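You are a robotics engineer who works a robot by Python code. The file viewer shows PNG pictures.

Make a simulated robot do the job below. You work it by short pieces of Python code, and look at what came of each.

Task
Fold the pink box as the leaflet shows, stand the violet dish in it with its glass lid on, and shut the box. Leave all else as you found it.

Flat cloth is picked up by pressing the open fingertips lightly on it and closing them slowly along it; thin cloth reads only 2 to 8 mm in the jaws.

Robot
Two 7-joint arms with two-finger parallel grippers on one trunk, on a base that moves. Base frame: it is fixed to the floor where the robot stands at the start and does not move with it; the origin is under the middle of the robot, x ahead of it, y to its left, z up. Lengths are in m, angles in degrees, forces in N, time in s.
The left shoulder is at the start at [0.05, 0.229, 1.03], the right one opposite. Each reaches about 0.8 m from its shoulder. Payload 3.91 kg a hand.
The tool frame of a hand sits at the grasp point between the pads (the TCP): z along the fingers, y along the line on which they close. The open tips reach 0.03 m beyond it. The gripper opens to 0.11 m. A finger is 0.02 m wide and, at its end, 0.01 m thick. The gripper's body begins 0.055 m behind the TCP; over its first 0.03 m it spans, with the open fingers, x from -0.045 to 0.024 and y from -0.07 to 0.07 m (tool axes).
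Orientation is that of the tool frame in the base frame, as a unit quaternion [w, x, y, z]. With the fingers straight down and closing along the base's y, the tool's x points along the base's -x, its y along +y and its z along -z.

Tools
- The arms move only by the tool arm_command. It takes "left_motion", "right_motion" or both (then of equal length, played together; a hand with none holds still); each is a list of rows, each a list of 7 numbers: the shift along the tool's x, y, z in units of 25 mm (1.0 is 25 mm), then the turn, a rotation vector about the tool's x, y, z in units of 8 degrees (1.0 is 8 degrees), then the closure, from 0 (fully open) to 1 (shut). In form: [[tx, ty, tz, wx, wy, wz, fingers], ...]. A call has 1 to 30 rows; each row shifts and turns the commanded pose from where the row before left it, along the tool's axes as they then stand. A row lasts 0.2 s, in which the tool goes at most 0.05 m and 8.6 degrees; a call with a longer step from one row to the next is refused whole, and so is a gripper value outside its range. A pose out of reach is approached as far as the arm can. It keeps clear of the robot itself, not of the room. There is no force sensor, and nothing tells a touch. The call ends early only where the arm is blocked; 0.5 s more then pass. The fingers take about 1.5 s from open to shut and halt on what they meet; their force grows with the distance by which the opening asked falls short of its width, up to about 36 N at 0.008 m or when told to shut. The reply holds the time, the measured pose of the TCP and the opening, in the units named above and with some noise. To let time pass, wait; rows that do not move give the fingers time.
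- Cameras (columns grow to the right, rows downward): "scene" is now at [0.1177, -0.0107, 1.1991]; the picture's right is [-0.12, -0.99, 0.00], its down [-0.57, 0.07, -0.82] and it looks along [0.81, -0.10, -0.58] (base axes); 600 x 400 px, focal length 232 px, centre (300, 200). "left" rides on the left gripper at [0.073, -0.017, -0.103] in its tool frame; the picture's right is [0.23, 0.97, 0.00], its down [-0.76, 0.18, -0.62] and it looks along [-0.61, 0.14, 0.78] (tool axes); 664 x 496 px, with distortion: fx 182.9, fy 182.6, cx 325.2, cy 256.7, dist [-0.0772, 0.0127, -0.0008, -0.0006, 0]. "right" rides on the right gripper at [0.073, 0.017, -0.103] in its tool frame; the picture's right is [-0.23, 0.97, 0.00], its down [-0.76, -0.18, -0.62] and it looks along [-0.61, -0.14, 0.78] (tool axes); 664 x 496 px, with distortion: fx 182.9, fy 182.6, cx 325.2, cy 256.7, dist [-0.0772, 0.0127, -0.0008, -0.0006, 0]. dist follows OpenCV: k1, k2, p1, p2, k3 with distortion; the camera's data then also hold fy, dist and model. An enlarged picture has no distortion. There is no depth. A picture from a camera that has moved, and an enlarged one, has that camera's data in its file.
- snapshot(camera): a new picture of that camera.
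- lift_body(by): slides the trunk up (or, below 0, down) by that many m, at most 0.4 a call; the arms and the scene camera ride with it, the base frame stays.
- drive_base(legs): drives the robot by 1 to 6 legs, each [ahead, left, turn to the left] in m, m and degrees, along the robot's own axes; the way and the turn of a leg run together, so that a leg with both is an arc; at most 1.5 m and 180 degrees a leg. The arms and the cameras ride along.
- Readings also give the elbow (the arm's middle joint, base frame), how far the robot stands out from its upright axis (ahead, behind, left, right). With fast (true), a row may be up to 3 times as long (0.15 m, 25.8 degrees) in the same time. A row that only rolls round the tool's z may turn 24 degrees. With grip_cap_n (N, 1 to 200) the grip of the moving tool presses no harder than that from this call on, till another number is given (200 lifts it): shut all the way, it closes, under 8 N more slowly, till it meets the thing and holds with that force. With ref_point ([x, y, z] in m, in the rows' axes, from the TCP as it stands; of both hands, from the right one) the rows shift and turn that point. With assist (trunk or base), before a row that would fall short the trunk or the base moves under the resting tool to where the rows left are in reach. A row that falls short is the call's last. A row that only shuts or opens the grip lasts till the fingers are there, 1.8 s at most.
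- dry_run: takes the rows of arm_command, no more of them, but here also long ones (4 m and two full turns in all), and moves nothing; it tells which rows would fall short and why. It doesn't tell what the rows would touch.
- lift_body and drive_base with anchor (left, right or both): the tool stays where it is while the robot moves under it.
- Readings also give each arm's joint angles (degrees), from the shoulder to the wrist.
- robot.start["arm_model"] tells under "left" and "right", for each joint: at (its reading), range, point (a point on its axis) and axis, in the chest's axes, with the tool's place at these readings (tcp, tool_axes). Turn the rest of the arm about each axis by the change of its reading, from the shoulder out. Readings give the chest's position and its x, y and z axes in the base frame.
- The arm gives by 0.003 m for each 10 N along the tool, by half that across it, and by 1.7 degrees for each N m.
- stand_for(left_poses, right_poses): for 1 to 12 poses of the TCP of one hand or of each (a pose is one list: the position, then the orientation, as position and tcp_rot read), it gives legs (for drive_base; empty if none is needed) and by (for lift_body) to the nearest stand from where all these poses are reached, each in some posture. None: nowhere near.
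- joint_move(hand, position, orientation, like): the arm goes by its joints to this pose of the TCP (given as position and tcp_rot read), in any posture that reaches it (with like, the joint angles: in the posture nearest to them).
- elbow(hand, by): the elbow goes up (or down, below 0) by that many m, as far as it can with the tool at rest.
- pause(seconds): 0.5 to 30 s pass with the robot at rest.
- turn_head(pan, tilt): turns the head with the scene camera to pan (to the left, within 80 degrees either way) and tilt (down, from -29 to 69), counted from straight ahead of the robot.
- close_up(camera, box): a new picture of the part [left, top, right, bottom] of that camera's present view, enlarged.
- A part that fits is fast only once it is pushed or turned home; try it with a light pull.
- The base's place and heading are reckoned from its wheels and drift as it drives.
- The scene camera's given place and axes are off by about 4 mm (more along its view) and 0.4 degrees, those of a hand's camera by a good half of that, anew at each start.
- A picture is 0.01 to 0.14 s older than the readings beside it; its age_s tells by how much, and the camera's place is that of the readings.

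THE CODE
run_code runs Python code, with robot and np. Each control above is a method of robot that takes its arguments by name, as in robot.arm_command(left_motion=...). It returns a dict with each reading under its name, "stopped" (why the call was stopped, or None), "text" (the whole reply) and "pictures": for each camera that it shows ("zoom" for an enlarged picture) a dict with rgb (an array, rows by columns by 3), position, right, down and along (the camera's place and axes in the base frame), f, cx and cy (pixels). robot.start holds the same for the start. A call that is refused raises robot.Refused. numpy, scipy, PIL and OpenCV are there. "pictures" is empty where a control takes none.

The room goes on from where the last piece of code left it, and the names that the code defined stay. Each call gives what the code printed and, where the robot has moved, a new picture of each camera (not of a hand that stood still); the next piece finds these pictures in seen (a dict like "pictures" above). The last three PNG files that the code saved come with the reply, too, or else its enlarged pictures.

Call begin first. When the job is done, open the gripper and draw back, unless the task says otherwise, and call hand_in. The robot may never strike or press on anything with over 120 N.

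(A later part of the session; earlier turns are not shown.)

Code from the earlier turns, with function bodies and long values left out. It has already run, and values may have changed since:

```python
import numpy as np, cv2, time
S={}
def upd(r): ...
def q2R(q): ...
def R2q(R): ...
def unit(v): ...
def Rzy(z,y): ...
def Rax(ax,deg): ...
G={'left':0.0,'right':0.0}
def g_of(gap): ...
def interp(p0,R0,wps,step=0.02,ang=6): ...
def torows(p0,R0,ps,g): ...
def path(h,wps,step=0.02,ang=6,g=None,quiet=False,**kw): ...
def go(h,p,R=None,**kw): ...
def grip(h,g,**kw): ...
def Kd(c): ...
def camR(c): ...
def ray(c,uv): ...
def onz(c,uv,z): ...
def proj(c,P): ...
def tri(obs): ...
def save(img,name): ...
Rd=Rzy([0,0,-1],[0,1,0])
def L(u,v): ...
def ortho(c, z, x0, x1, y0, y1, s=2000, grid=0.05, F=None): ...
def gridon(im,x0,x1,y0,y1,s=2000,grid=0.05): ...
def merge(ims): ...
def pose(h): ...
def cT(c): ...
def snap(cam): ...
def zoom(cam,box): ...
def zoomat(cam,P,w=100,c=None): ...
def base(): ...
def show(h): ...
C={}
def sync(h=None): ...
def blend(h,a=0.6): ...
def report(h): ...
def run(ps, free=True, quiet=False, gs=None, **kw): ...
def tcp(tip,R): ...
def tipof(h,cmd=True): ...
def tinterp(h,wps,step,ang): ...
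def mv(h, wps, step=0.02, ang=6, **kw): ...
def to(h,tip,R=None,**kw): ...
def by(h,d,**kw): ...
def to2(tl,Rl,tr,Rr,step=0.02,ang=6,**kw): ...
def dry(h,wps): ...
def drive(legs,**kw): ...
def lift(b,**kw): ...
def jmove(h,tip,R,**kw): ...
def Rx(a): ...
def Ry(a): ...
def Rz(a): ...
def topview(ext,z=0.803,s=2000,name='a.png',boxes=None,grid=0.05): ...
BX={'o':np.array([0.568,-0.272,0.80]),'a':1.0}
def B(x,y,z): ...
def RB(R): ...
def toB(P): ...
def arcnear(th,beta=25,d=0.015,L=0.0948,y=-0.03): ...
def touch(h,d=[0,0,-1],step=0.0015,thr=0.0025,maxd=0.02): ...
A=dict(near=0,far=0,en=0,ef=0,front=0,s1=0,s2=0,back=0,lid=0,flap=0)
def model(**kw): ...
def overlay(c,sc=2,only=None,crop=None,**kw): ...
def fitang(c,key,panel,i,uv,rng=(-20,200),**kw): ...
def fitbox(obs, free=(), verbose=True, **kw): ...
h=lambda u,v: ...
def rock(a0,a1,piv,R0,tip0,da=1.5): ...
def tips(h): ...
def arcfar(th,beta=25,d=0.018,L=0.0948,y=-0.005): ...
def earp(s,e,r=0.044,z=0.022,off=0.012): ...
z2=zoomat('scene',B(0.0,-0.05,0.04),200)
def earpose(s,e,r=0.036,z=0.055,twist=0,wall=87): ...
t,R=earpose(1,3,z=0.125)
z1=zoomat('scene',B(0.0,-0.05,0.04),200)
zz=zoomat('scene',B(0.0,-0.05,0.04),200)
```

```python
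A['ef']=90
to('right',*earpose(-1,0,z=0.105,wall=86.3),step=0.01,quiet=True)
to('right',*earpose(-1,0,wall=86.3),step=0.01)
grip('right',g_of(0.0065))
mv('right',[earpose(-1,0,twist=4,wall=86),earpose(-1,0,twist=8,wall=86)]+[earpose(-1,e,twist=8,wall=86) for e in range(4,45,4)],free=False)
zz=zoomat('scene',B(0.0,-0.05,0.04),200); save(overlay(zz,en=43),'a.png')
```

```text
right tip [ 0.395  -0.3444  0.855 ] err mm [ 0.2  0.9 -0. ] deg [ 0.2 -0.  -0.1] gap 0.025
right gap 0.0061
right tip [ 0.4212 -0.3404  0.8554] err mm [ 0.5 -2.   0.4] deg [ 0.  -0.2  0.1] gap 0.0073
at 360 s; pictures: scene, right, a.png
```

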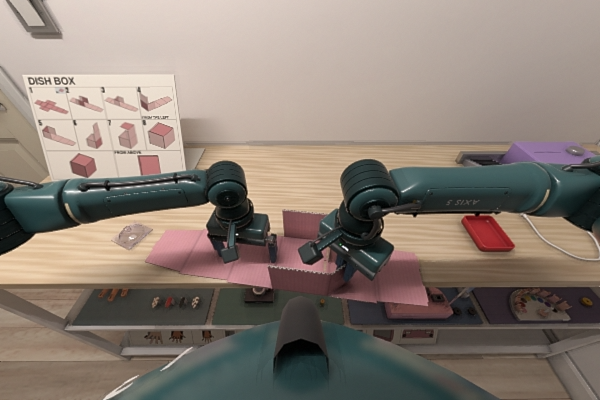

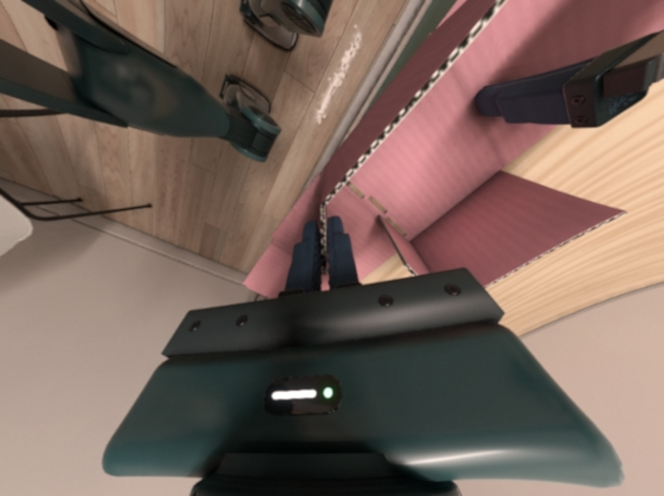

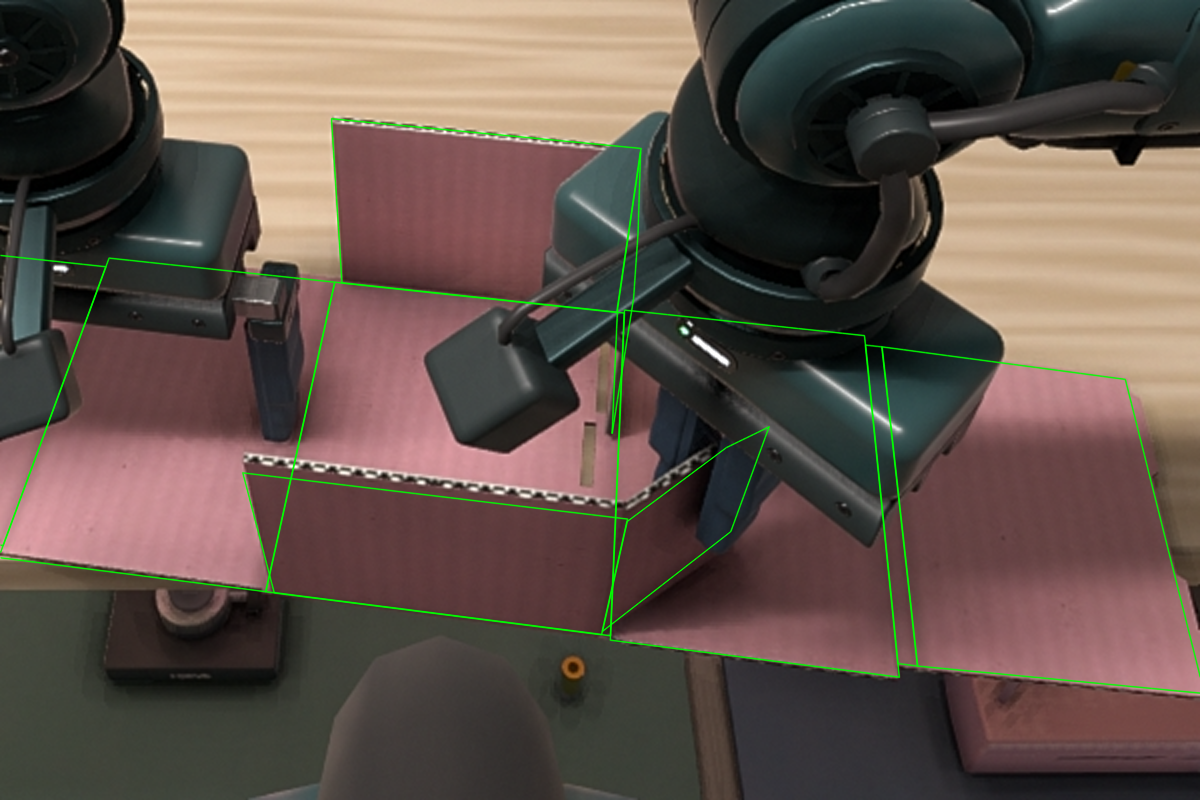

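```python
mv('right',[earpose(-1,e,twist=8,wall=85.5) for e in list(range(47,116,4))+[116]],free=False)
upd(robot.pause(seconds=12))
mv('right',[earpose(-1,e,twist=tw,wall=86) for e,tw in ((112,7),(108,6),(104,5),(100,3),(96,2),(92,1),(90,0))],free=False)
grip('right',g_of(0.025))
to('right',*earpose(-1,90,z=0.125),step=0.012,quiet=True)
cr=snap('right')
to('right',B(0.0,-0.20,0.13),RB(Rd))
zz=zoomat('scene',B(0.0,-0.05,0.04),200); save(overlay(zz,en=90),'b.png'); save(overlay(cr,en=90),'a.png')
```

```text
right tip [ 0.4313 -0.2984  0.8543] err mm [-1.5 -0.3 -0.7] deg [-0.2 -0.4 -0. ] gap 0.0072
right tip [ 0.4359 -0.3167  0.8546] err mm [ 1.1 -2.4 -0.4] deg [-0.1  0.  -0.3] gap 0.006
right gap 0.025
right tip [ 0.4514 -0.4616  0.9304] err mm [ 0.6 -0.6  0.4] deg [ 0.  -0.   0.1] gap 0.025
at 382 s; pictures: scene, right, b.png, a.png
```

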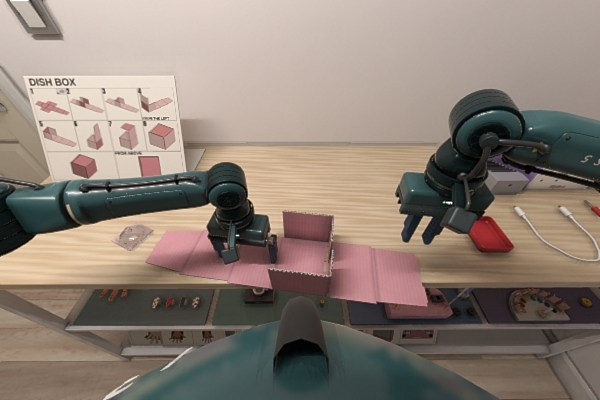

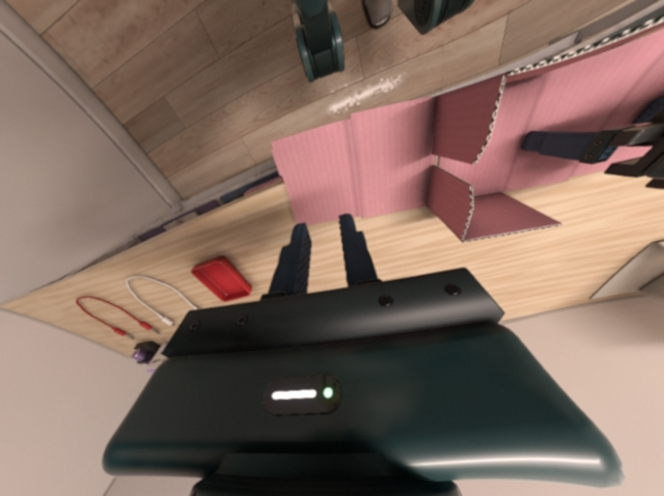

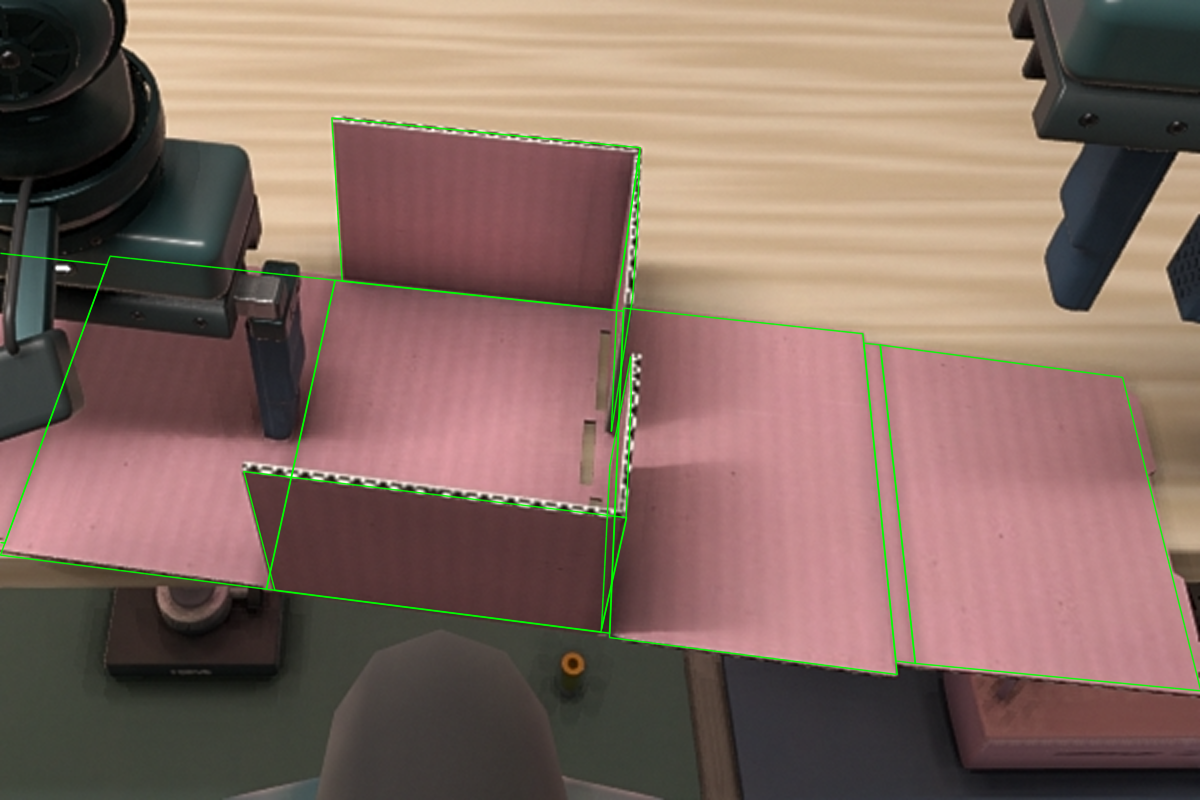

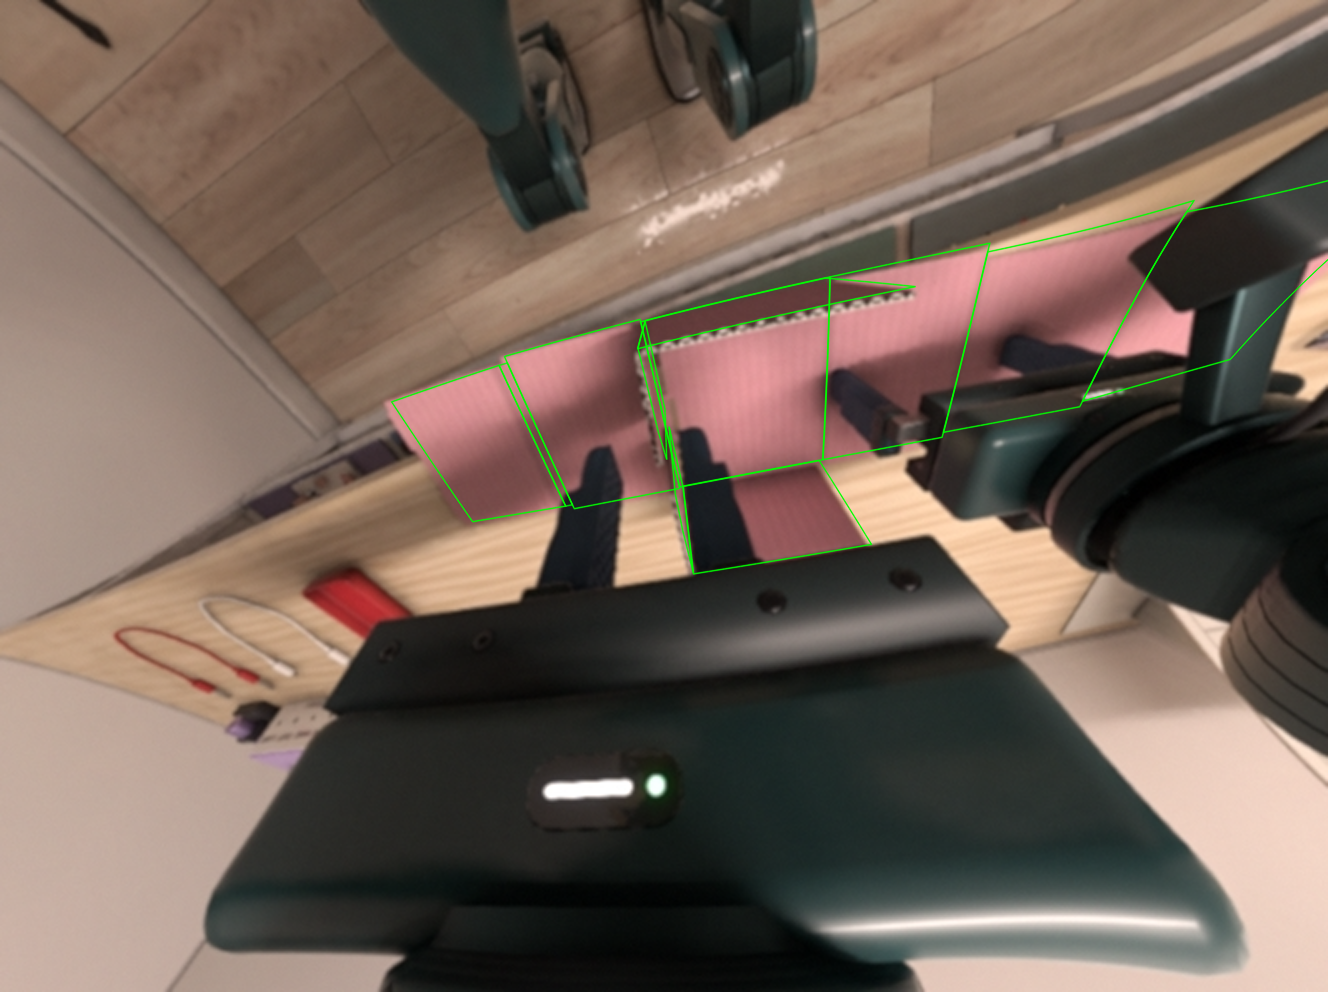

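```python
A['en']=89
by('left',[0,0,0.02],step=0.005,free=False,quiet=True)
to('left',B(0.0,0.16,0.08),RB(Rd),quiet=True)
RH=RB(Rx(-40)@Rz(-90)@Rd); print(RH)
dry('left',[(B(0.0,0.16,0.08),RB(Rz(-90)@Rd)),(B(0.005,0.12,0.06),RH),(B(0.005,0.035,0.02),RH),(B(0.005,0.035,0.004),RH)])
def RG(g): return RB(Rx(g)@Rd)
dry('right',[(B(-0.04,-0.29,0.03),RG(35)),(B(-0.04,-0.262,-0.012),RG(35)),(B(-0.02,-0.22,0.05),RG(45)),(B(0,-0.16,0.11),RG(45)),(B(0,-0.06,0.15),RG(35)),(B(0,-0.03,0.10),RG(0)),(B(0,-0.056,0.035),RG(0))])
```

```text
[[ 0.0974  0.9919 -0.0818]
 [ 0.7598 -0.1272 -0.6376]
 [-0.6428 -0.     -0.766 ]]
left every row is in reach
right every row is in reach
at 384 s; pictures: scene, left
```

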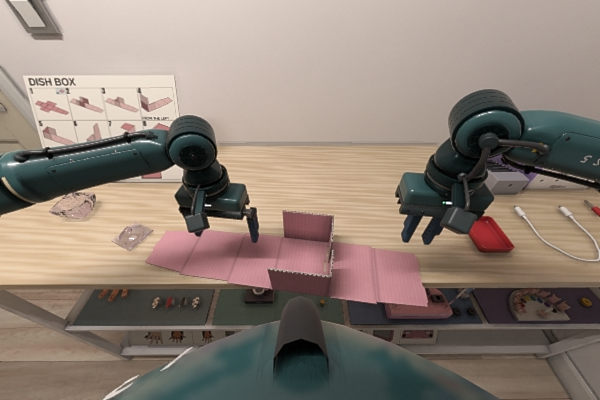

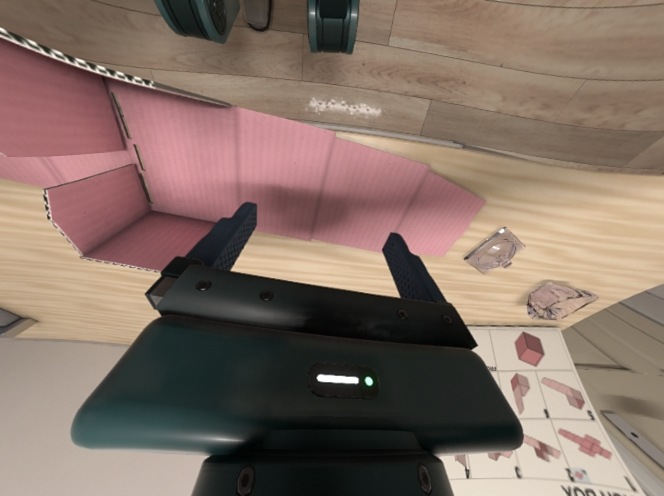

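```python
grip('left',g_of(0.06))
to('left',B(0.0,0.16,0.08),RB(Rz(-90)@Rd),ang=8,quiet=True)
to('left',B(0.005,0.12,0.06),RH,quiet=True)
to('left',B(0.005,0.036,0.025),RH,step=0.012,quiet=True)
to('left',B(0.005,0.036,0.014),RH,step=0.01)
touch('left',thr=0.003)
grip('right',1.0)
to('right',B(-0.04,-0.29,0.04),RG(35),quiet=True)
to('right',B(-0.042,-0.275,-0.010),RG(35),step=0.01)
zz=zoomat('scene',B(0.0,-0.12,0.02),240); save(overlay(zz),'b.png')
```

```text
left gap 0.0596
left tip [ 0.4849 -0.2269  0.8142] err mm [-0.9  0.7  0.1] deg [-0.2 -0.1  0.1] gap 0.0596
left tip [ 0.4847 -0.2267  0.8091] err mm [-0.6  0.5  3.9] deg [-0.3 -0.2  0. ] gap 0.0596
right gap 0.0
right tip [ 0.3986 -0.5294  0.7886] err mm [-1.1  0.7 -1.4] deg [-0.2 -0.1 -0.2] gap 0.0
at 400 s; pictures: scene, right, left, b.png
```

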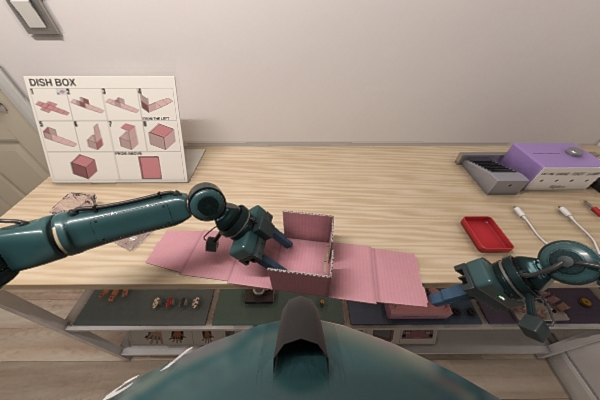

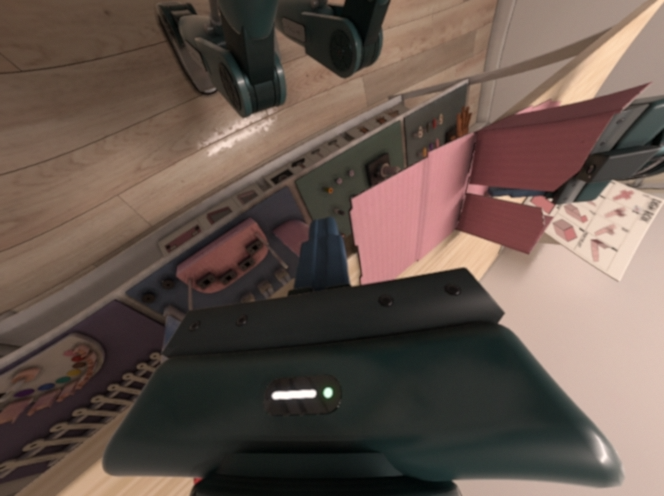

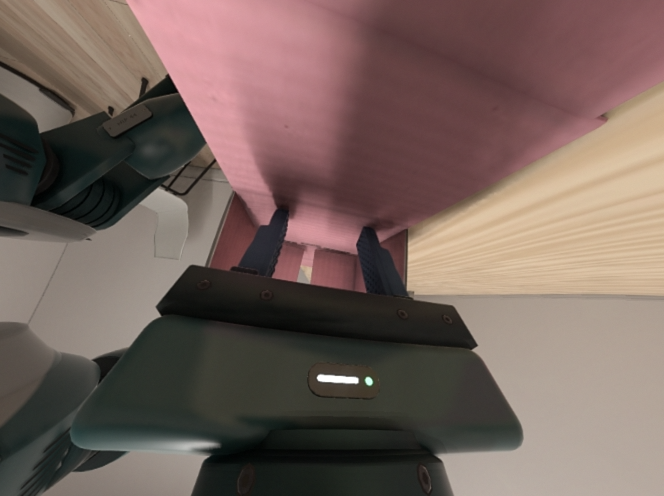

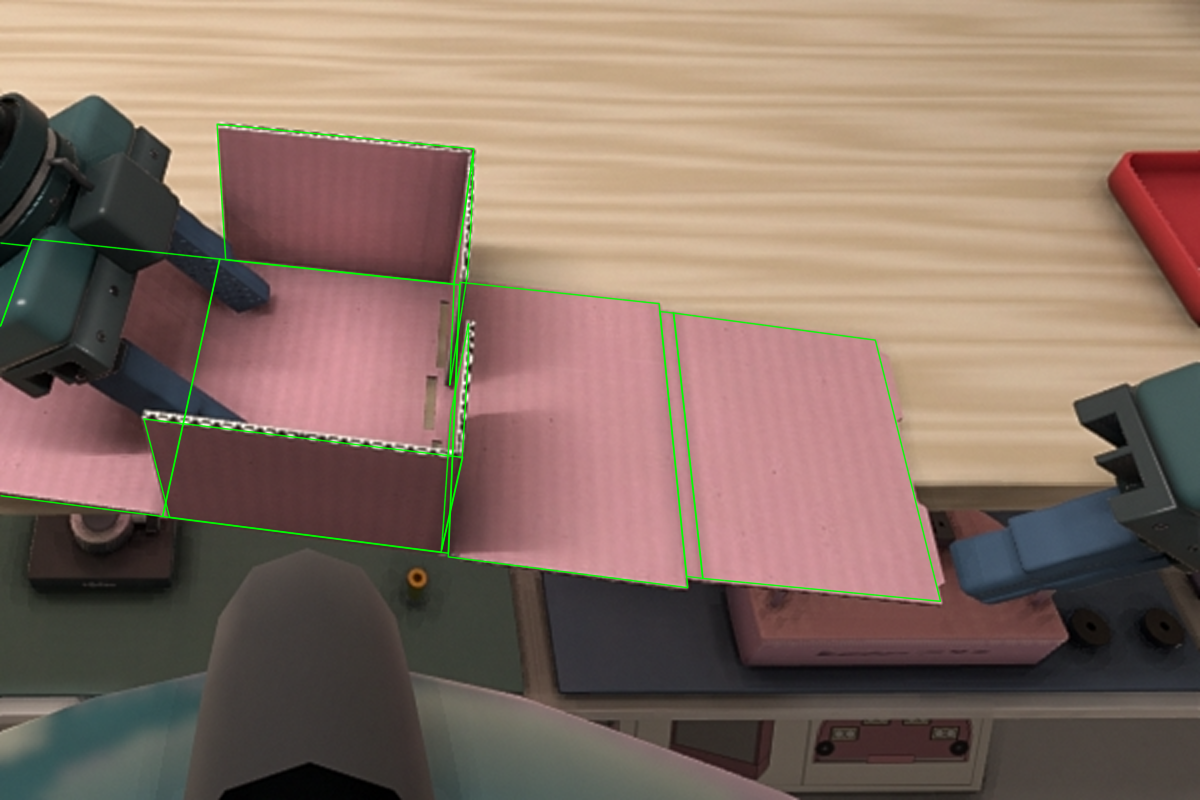

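```python
mv('right',[(B(-0.042,-0.272,-0.018),RG(35)),(B(-0.042,-0.257,-0.018),RG(35))],step=0.005,free=False,quiet=True)
def polf(r,a,x=0): return B(x,-0.0595-r*np.cos(np.radians(a)),0.0015+r*np.sin(np.radians(a)))
w=[(B(-0.042,-0.250,0.0),RG(40)),(B(-0.042,-0.238,0.02),RG(45)),(B(-0.035,-0.222,0.04),RG(50)),(polf(0.16,23,-0.022),RG(50)),(polf(0.154,33,-0.008),RG(50)),(polf(0.15,43,0),RG(48))]
mv('right',w,step=0.005,ang=2,free=False)
report('left')
zz=zoomat('scene',B(0.0,-0.10,0.05),240); save(overlay(zz,front=40,s1=10,s2=10),'b.png')
```

```text
right tip [ 0.4558 -0.4311  0.9044] err mm [ 1.  -0.6  0.7] deg [-0.2 -0.  -0.1] gap 0.0
left tip [ 0.4859 -0.2265  0.8097] err mm [0.6 0.6 4.6] deg [0.1 0.  0.2] gap 0.0595
at 409 s; pictures: scene, right, b.png
```

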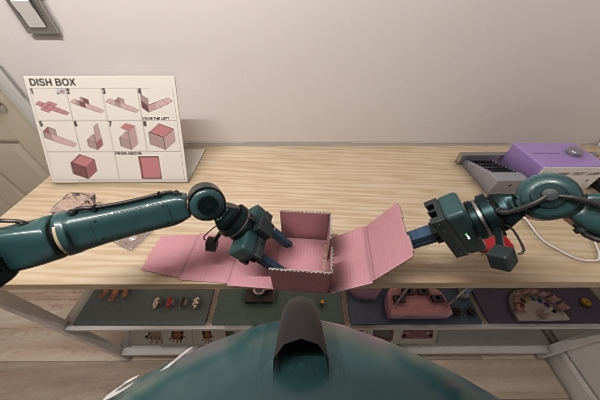

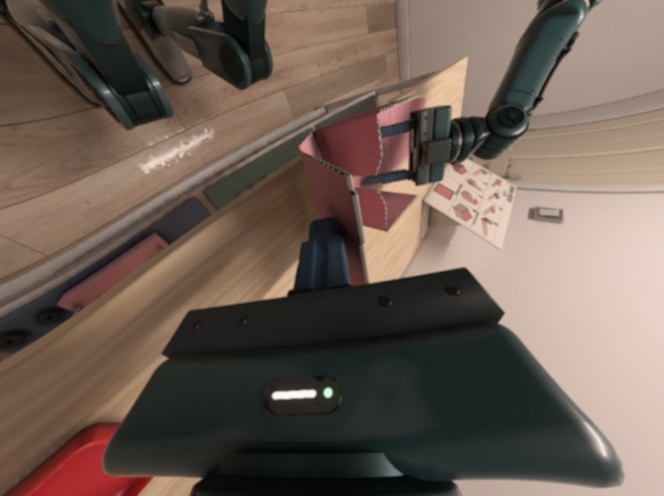

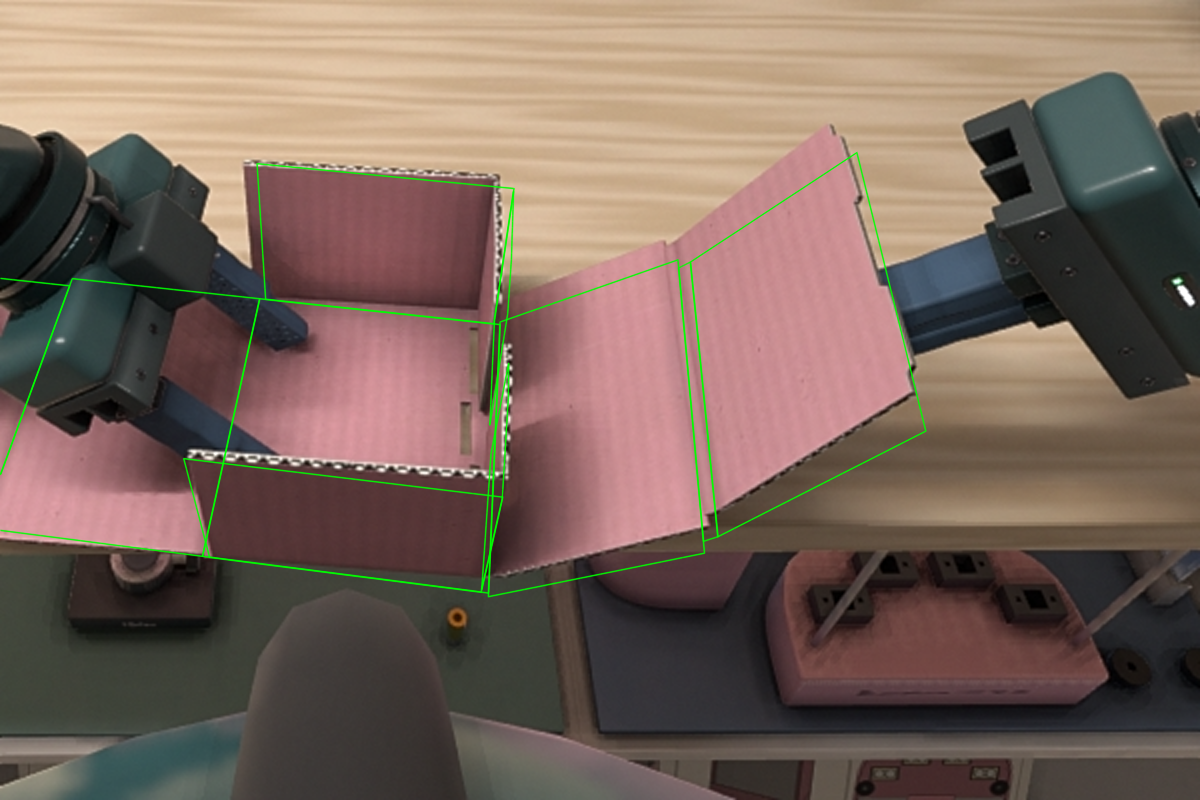

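```python
fitbox([(zz,'near',0,h(212,555)),(zz,'near',1,h(188,454)),(zz,'far',1,h(245,162)),(zz,'far',2,h(499,177)),(zz,'front',2,h(664,242)),(zz,'front',1,h(708,526)),(zz,'inner',1,h(915,394)),(zz,'inner',2,h(829,126))],free=('near','far','front','s2'),front=40,s1=10,s2=10)
RH=C['left'][1]
w=[(polf(0.148,a),RG(g)) for a,g in ((48,47),(56,45),(64,43),(72,40),(80,38),(86,35))]
mv('right',w,step=0.006,ang=2,free=False)
report('left')
zz=zoomat('scene',B(0.0,-0.05,0.08),240); save(overlay(zz,front=83,s1=10,s2=10),'b.png')
```

```text
box [ 0.4803 -0.2607  0.8   ] -4.24 {'near': 86.7, 'far': 87.6, 'front': 38.6, 's2': 13.6} res [0.2 0.2 0.8 0.4 0.2 0.4 0.7 0.7]
right tip [ 0.4772 -0.332   0.9487] err mm [ 2.3 -1.7 -0.5] deg [ 0.1  0.5 -0.1] gap 0.0
left tip [ 0.4855 -0.2268  0.8098] err mm [0.3 0.4 4.6] deg [-0.2  0.  -0.1] gap 0.0595
at 414 s; pictures: scene, right, b.png
```

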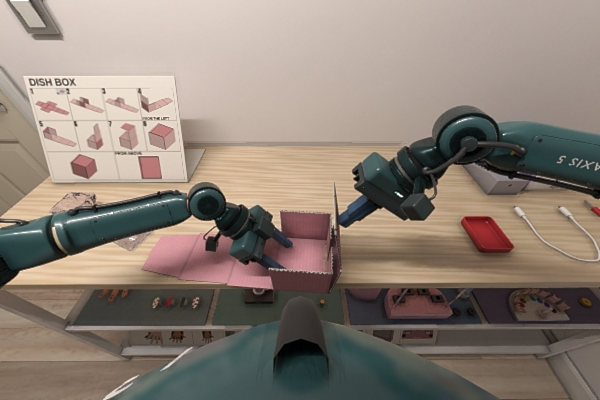

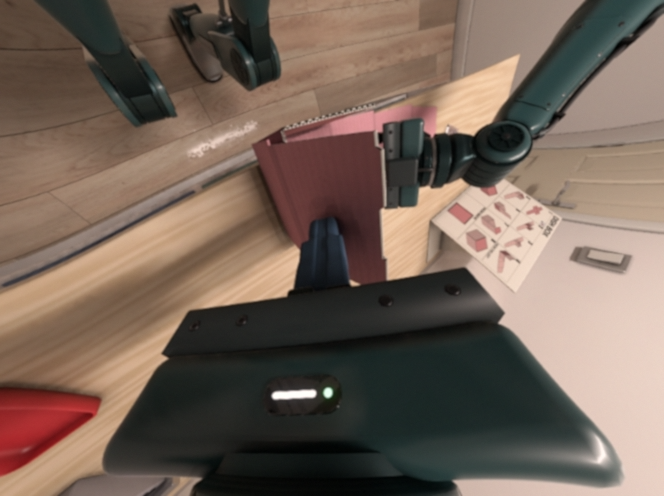

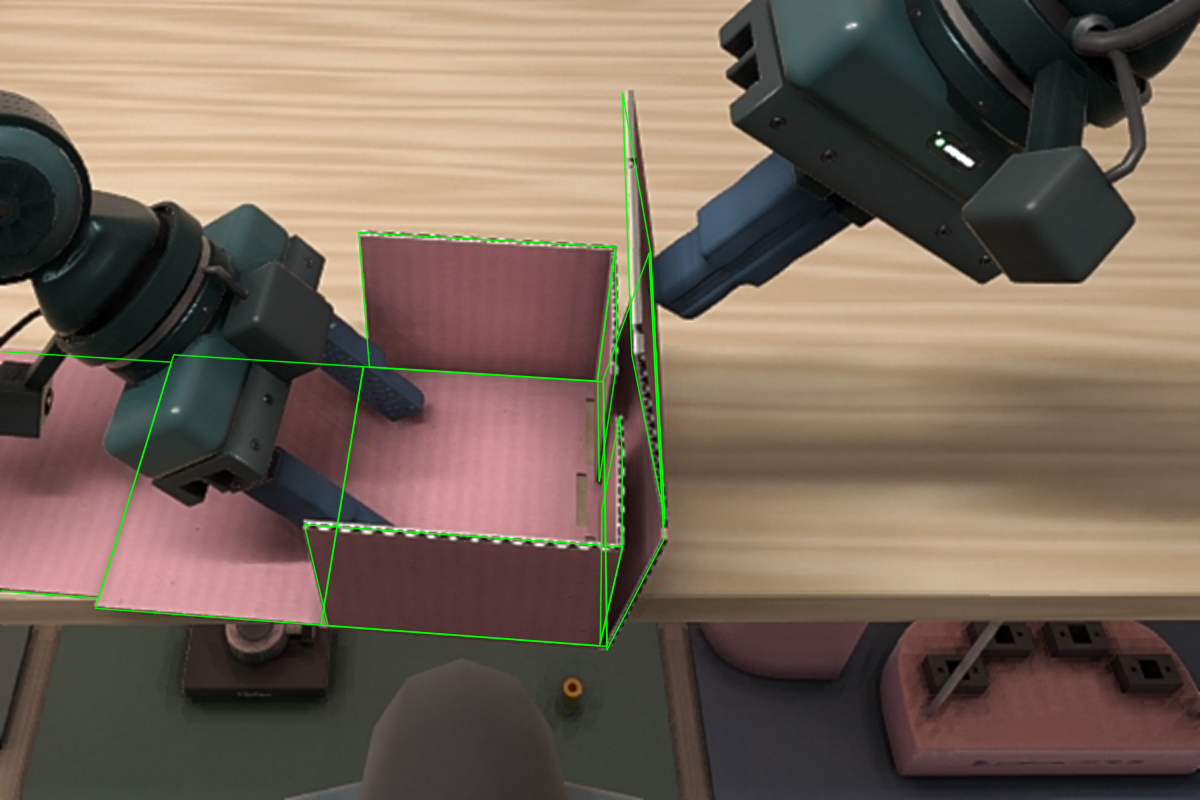

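```python
mv('right',[(B(0,-0.055,0.149),RG(33)),(B(0,-0.040,0.146),RG(30))],step=0.004,ang=2,free=False)
upd(robot.pause(seconds=12))
report('left')
zz=zoomat('scene',B(0.0,-0.05,0.08),240); save(overlay(zz,front=90,s1=17,s2=17),'b.png')
```

```text
right tip [ 0.4788 -0.3014  0.9469] err mm [ 1.6 -0.7  0.9] deg [-0.1  0.4 -0.2] gap 0.0
left tip [ 0.4854 -0.2268  0.81  ] err mm [0.2 0.4 4.8] deg [-0.2  0.  -0.1] gap 0.0595
at 428 s; pictures: scene, right, b.png
```

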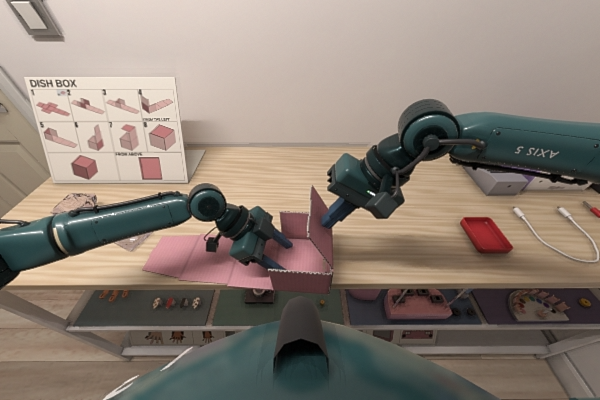

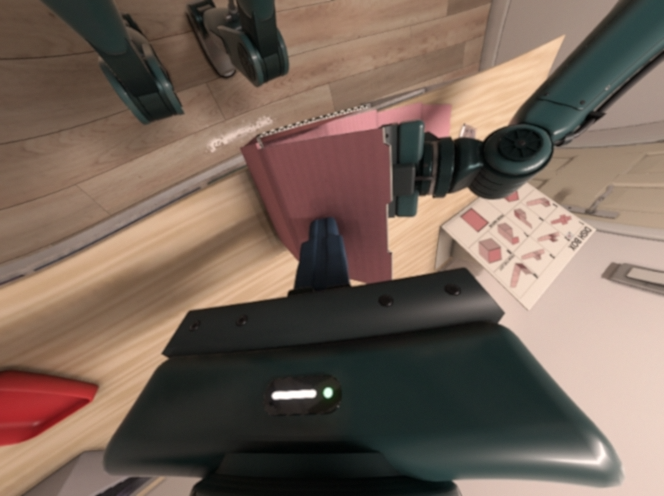

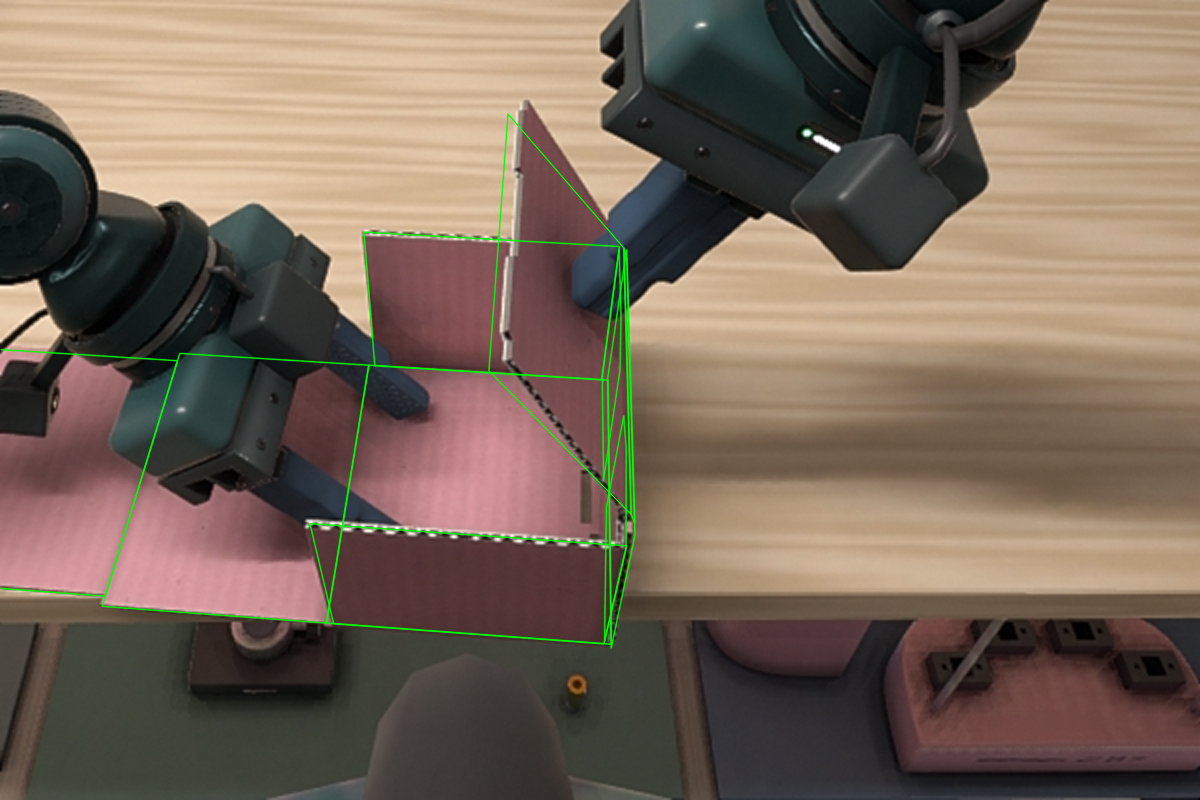

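```python
mv('right',[(B(0,-0.06,0.149),RG(33)),(polf(0.152,75),RG(35)),(polf(0.155,55),RG(35))],step=0.008,free=False,quiet=True)
def lead(P,R,g): return (np.array(P)-(g/2+0.004)*R[:,1],R)
gB=0.088
to('right',*lead(polf(0.16,55),RG(35),gB),step=0.015)
grip('right',g_of(gB))
zz=zoomat('scene',B(0.0,-0.05,0.08),240); save(overlay(zz,front=66,s1=2,s2=2),'a.png')
def Q(phi,d=0.062,off=0.0065):
    p=np.radians(phi); u=np.array([np.sin(p),np.cos(p)]); n=np.array([-np.cos(p),np.sin(p)])
    q=np.array([-0.0595,0.097])+0.0064*np.array([np.sin(p/2),np.cos(p/2)])+d*u+off*n
    return B(0,q[0],q[1])
def gam(phi): return float(np.interp(phi,[30,90,105],[30,5,0]))
w=[lead(polf(0.163,a),RG(g),gB) for a,g in ((65,35),(75,34),(85,32))]+[lead(Q(p),RG(gam(p)),gB) for p in range(20,71,5)]
mv('right',w,step=0.006,ang=3,free=False)
zz=zoomat('scene',B(0.0,-0.03,0.08),220); save(overlay(zz,front=90,s1=35,s2=35),'b.png')
```

```text
right tip [ 0.4676 -0.4517  0.9047] err mm [ 1.6 -1.  -0.4] deg [0.1 0.  0.3] gap 0.0
right gap 0.0879
right tip [ 0.478  -0.3065  0.9188] err mm [1.2 0.7 0.3] deg [-0.1  0.2 -0.1] gap 0.0877
at 440 s; pictures: scene, right, a.png, b.png
```

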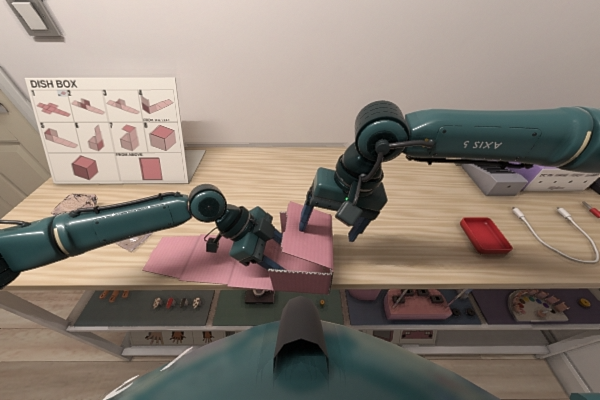

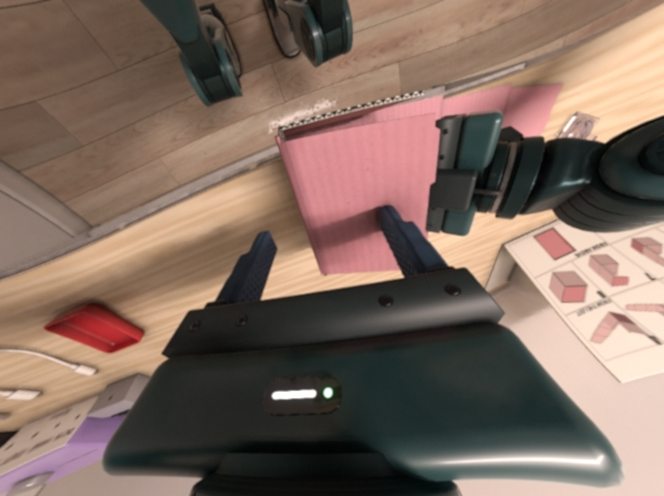

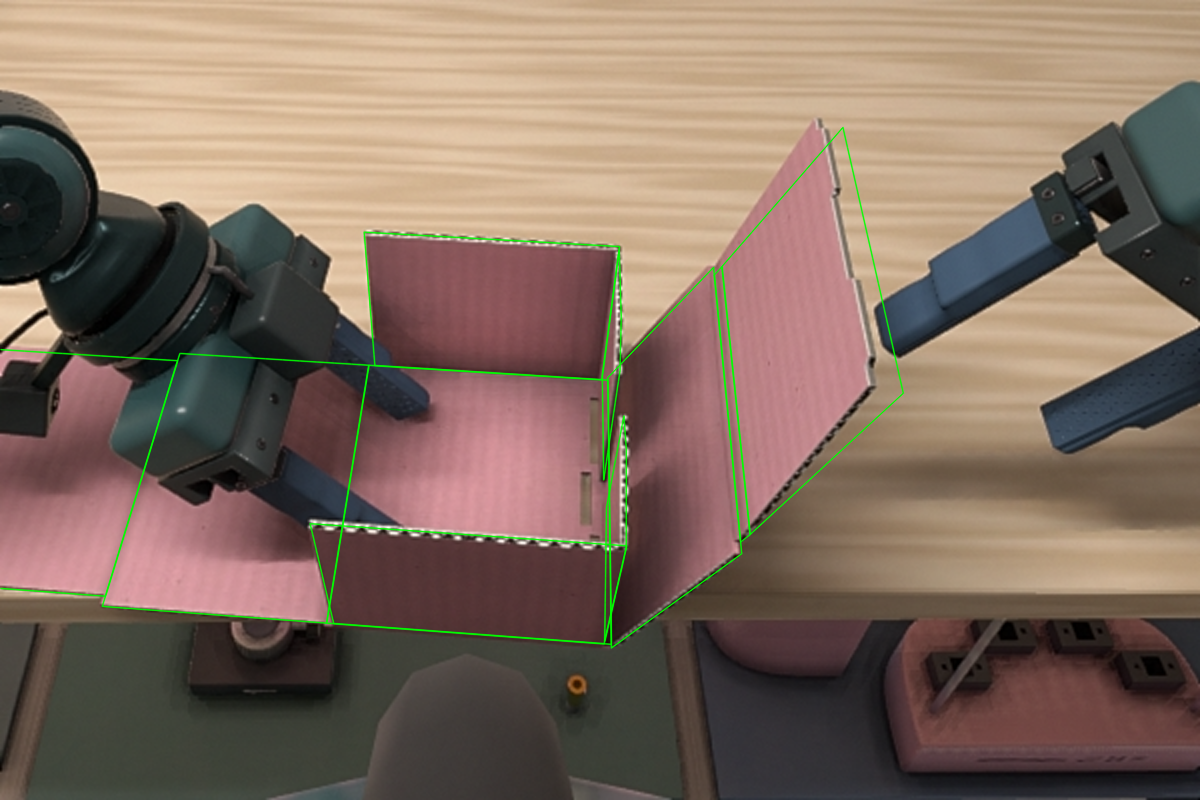

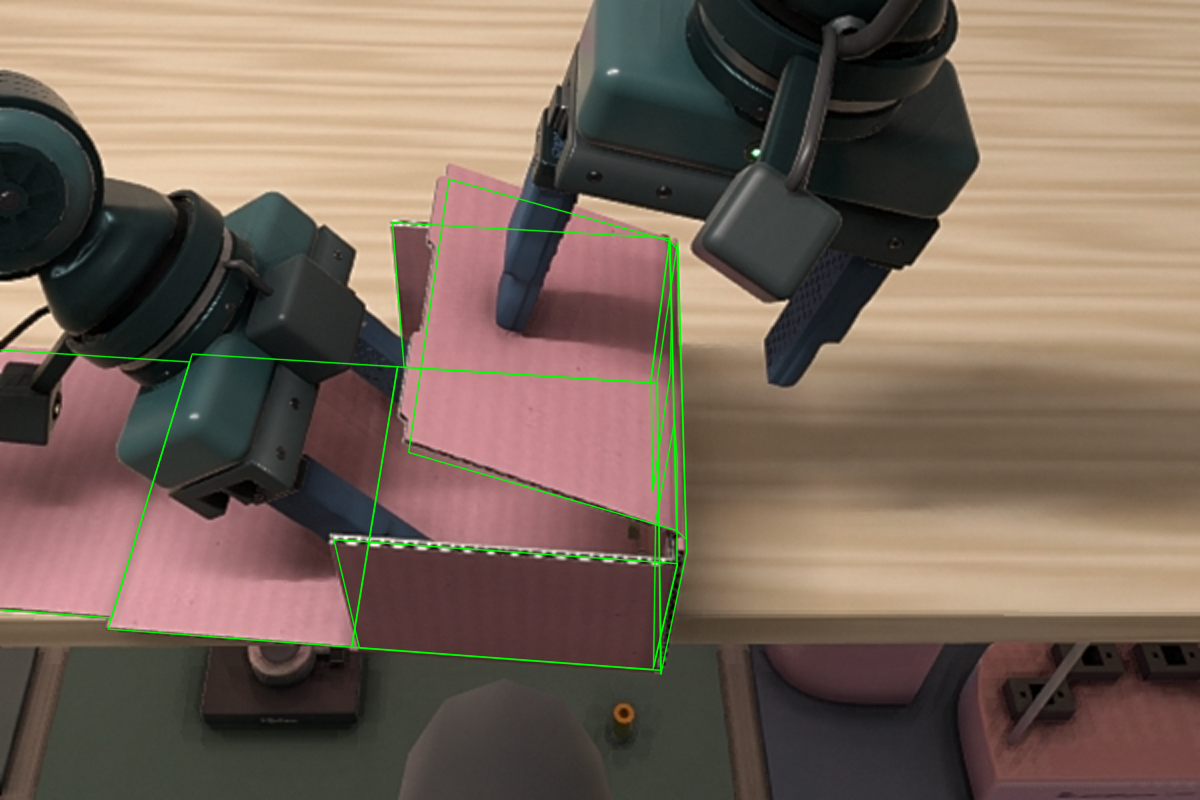

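```python
mv('right',[lead(Q(p),RG(gam(p)),gB) for p in range(74,95,4)],step=0.005,ang=3,free=False)
z1=zoomat('scene',B(0.0,-0.03,0.08),180); save(overlay(z1,front=90,s1=46,s2=46),'a.png')
mv('right',[lead(Q(p),RG(gam(p)),gB) for p in range(98,113,3)],step=0.005,ang=3,free=False)
report('left')
zz=zoomat('scene',B(0.0,-0.03,0.08),180); save(overlay(zz,front=90,s1=55,s2=55),'b.png')
```

```text
right tip [ 0.4781 -0.3004  0.9002] err mm [ 1.   0.6 -0.3] deg [ 0.2  0.3 -0.4] gap 0.0883
right tip [ 0.478  -0.3023  0.8858] err mm [0.9 0.  0.2] deg [0.3 0.2 0.2] gap 0.0882
left tip [ 0.4854 -0.2269  0.8098] err mm [0.2 0.3 4.6] deg [-0.2  0.  -0.1] gap 0.0595
at 443 s; pictures: scene, right, a.png, b.png
```

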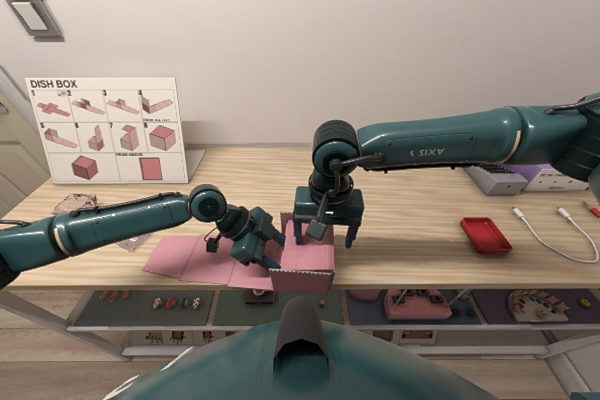

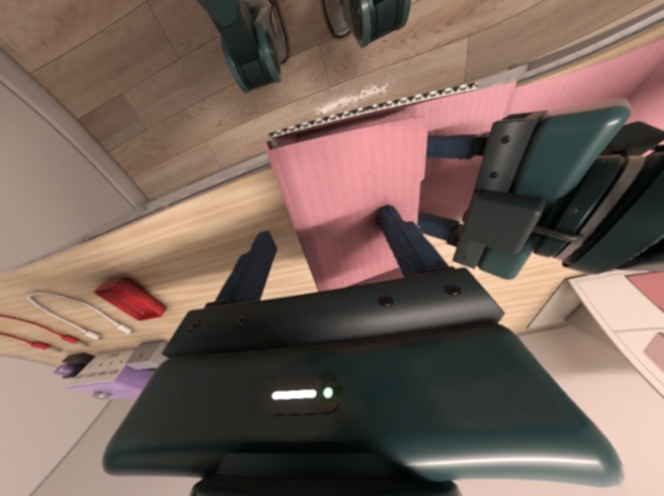

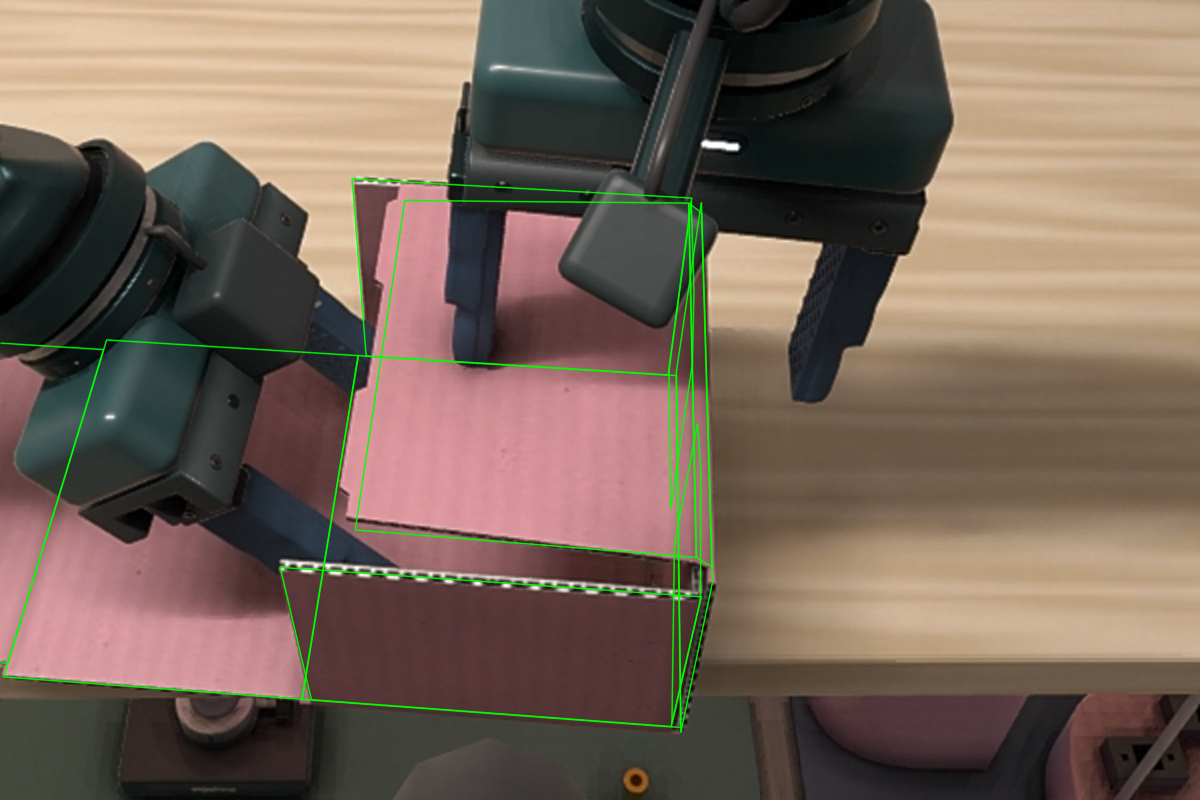

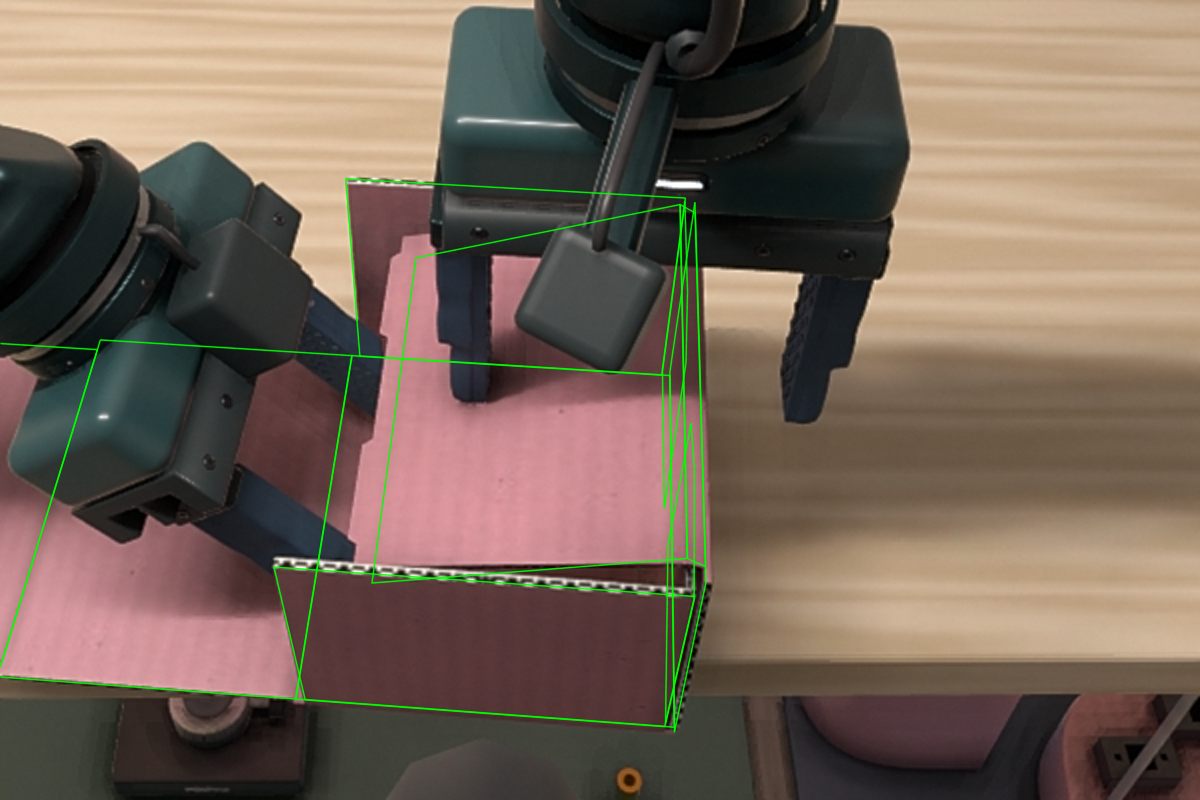

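```python
def rollstep(phi,margin,d=0.062,off=0.0065):
    P=Q(phi,d,off); g=toB(P)[1]-0.004+0.0615+margin
    t,R=lead(P,RG(0),g)
    to('right',t,R,step=0.003,free=False,quiet=True)
    G['right']=g_of(g); upd(robot.arm_command(right_motion=[[0,0,0,0,0,0,G['right']]]))
    e=toB(pose('right')[0])-toB(C['right'][0])
    print(phi,'gap cmd %.4f got %.4f'%(g,S['right_finger_gap']),'tip',toB(tipof('right',False)),'err',np.round(e*1000,1))
for p,m in ((117,0.019),(122,0.014),(127,0.009),(132,0.005),(137,0.002)): rollstep(p,m)
report('left')
zz=zoomat('scene',B(0.0,-0.03,0.06),180); save(overlay(zz,front=90,s1=70,s2=63),'b.png')
z=zoomat('left',B(0,-0.04,0.02),260); save(z['rgb'],'a.png')
```

```text
117 gap cmd 0.0807 got 0.0808 tip [-0.0005 -0.039   0.0792] err [-0.5  0.9  1.2]
122 gap cmd 0.0736 got 0.0744 tip [ 0.0011 -0.0387  0.0725] err [ 1.1 -0.  -0.3]
127 gap cmd 0.0662 got 0.0661 tip [ 0.0008 -0.0368  0.0676] err [ 0.8  0.6 -0.1]
132 gap cmd 0.0593 got 0.0591 tip [ 0.0017 -0.0374  0.0632] err [ 1.7 -0.7  0.3]
137 gap cmd 0.0530 got 0.0534 tip [ 0.0005 -0.037   0.0597] err [ 0.5 -0.1  1.3]
left tip [ 0.4854 -0.2269  0.8098] err mm [0.2 0.3 4.6] deg [-0.2  0.  -0.1] gap 0.0595
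at 450 s; pictures: scene, right, b.png, a.png
```

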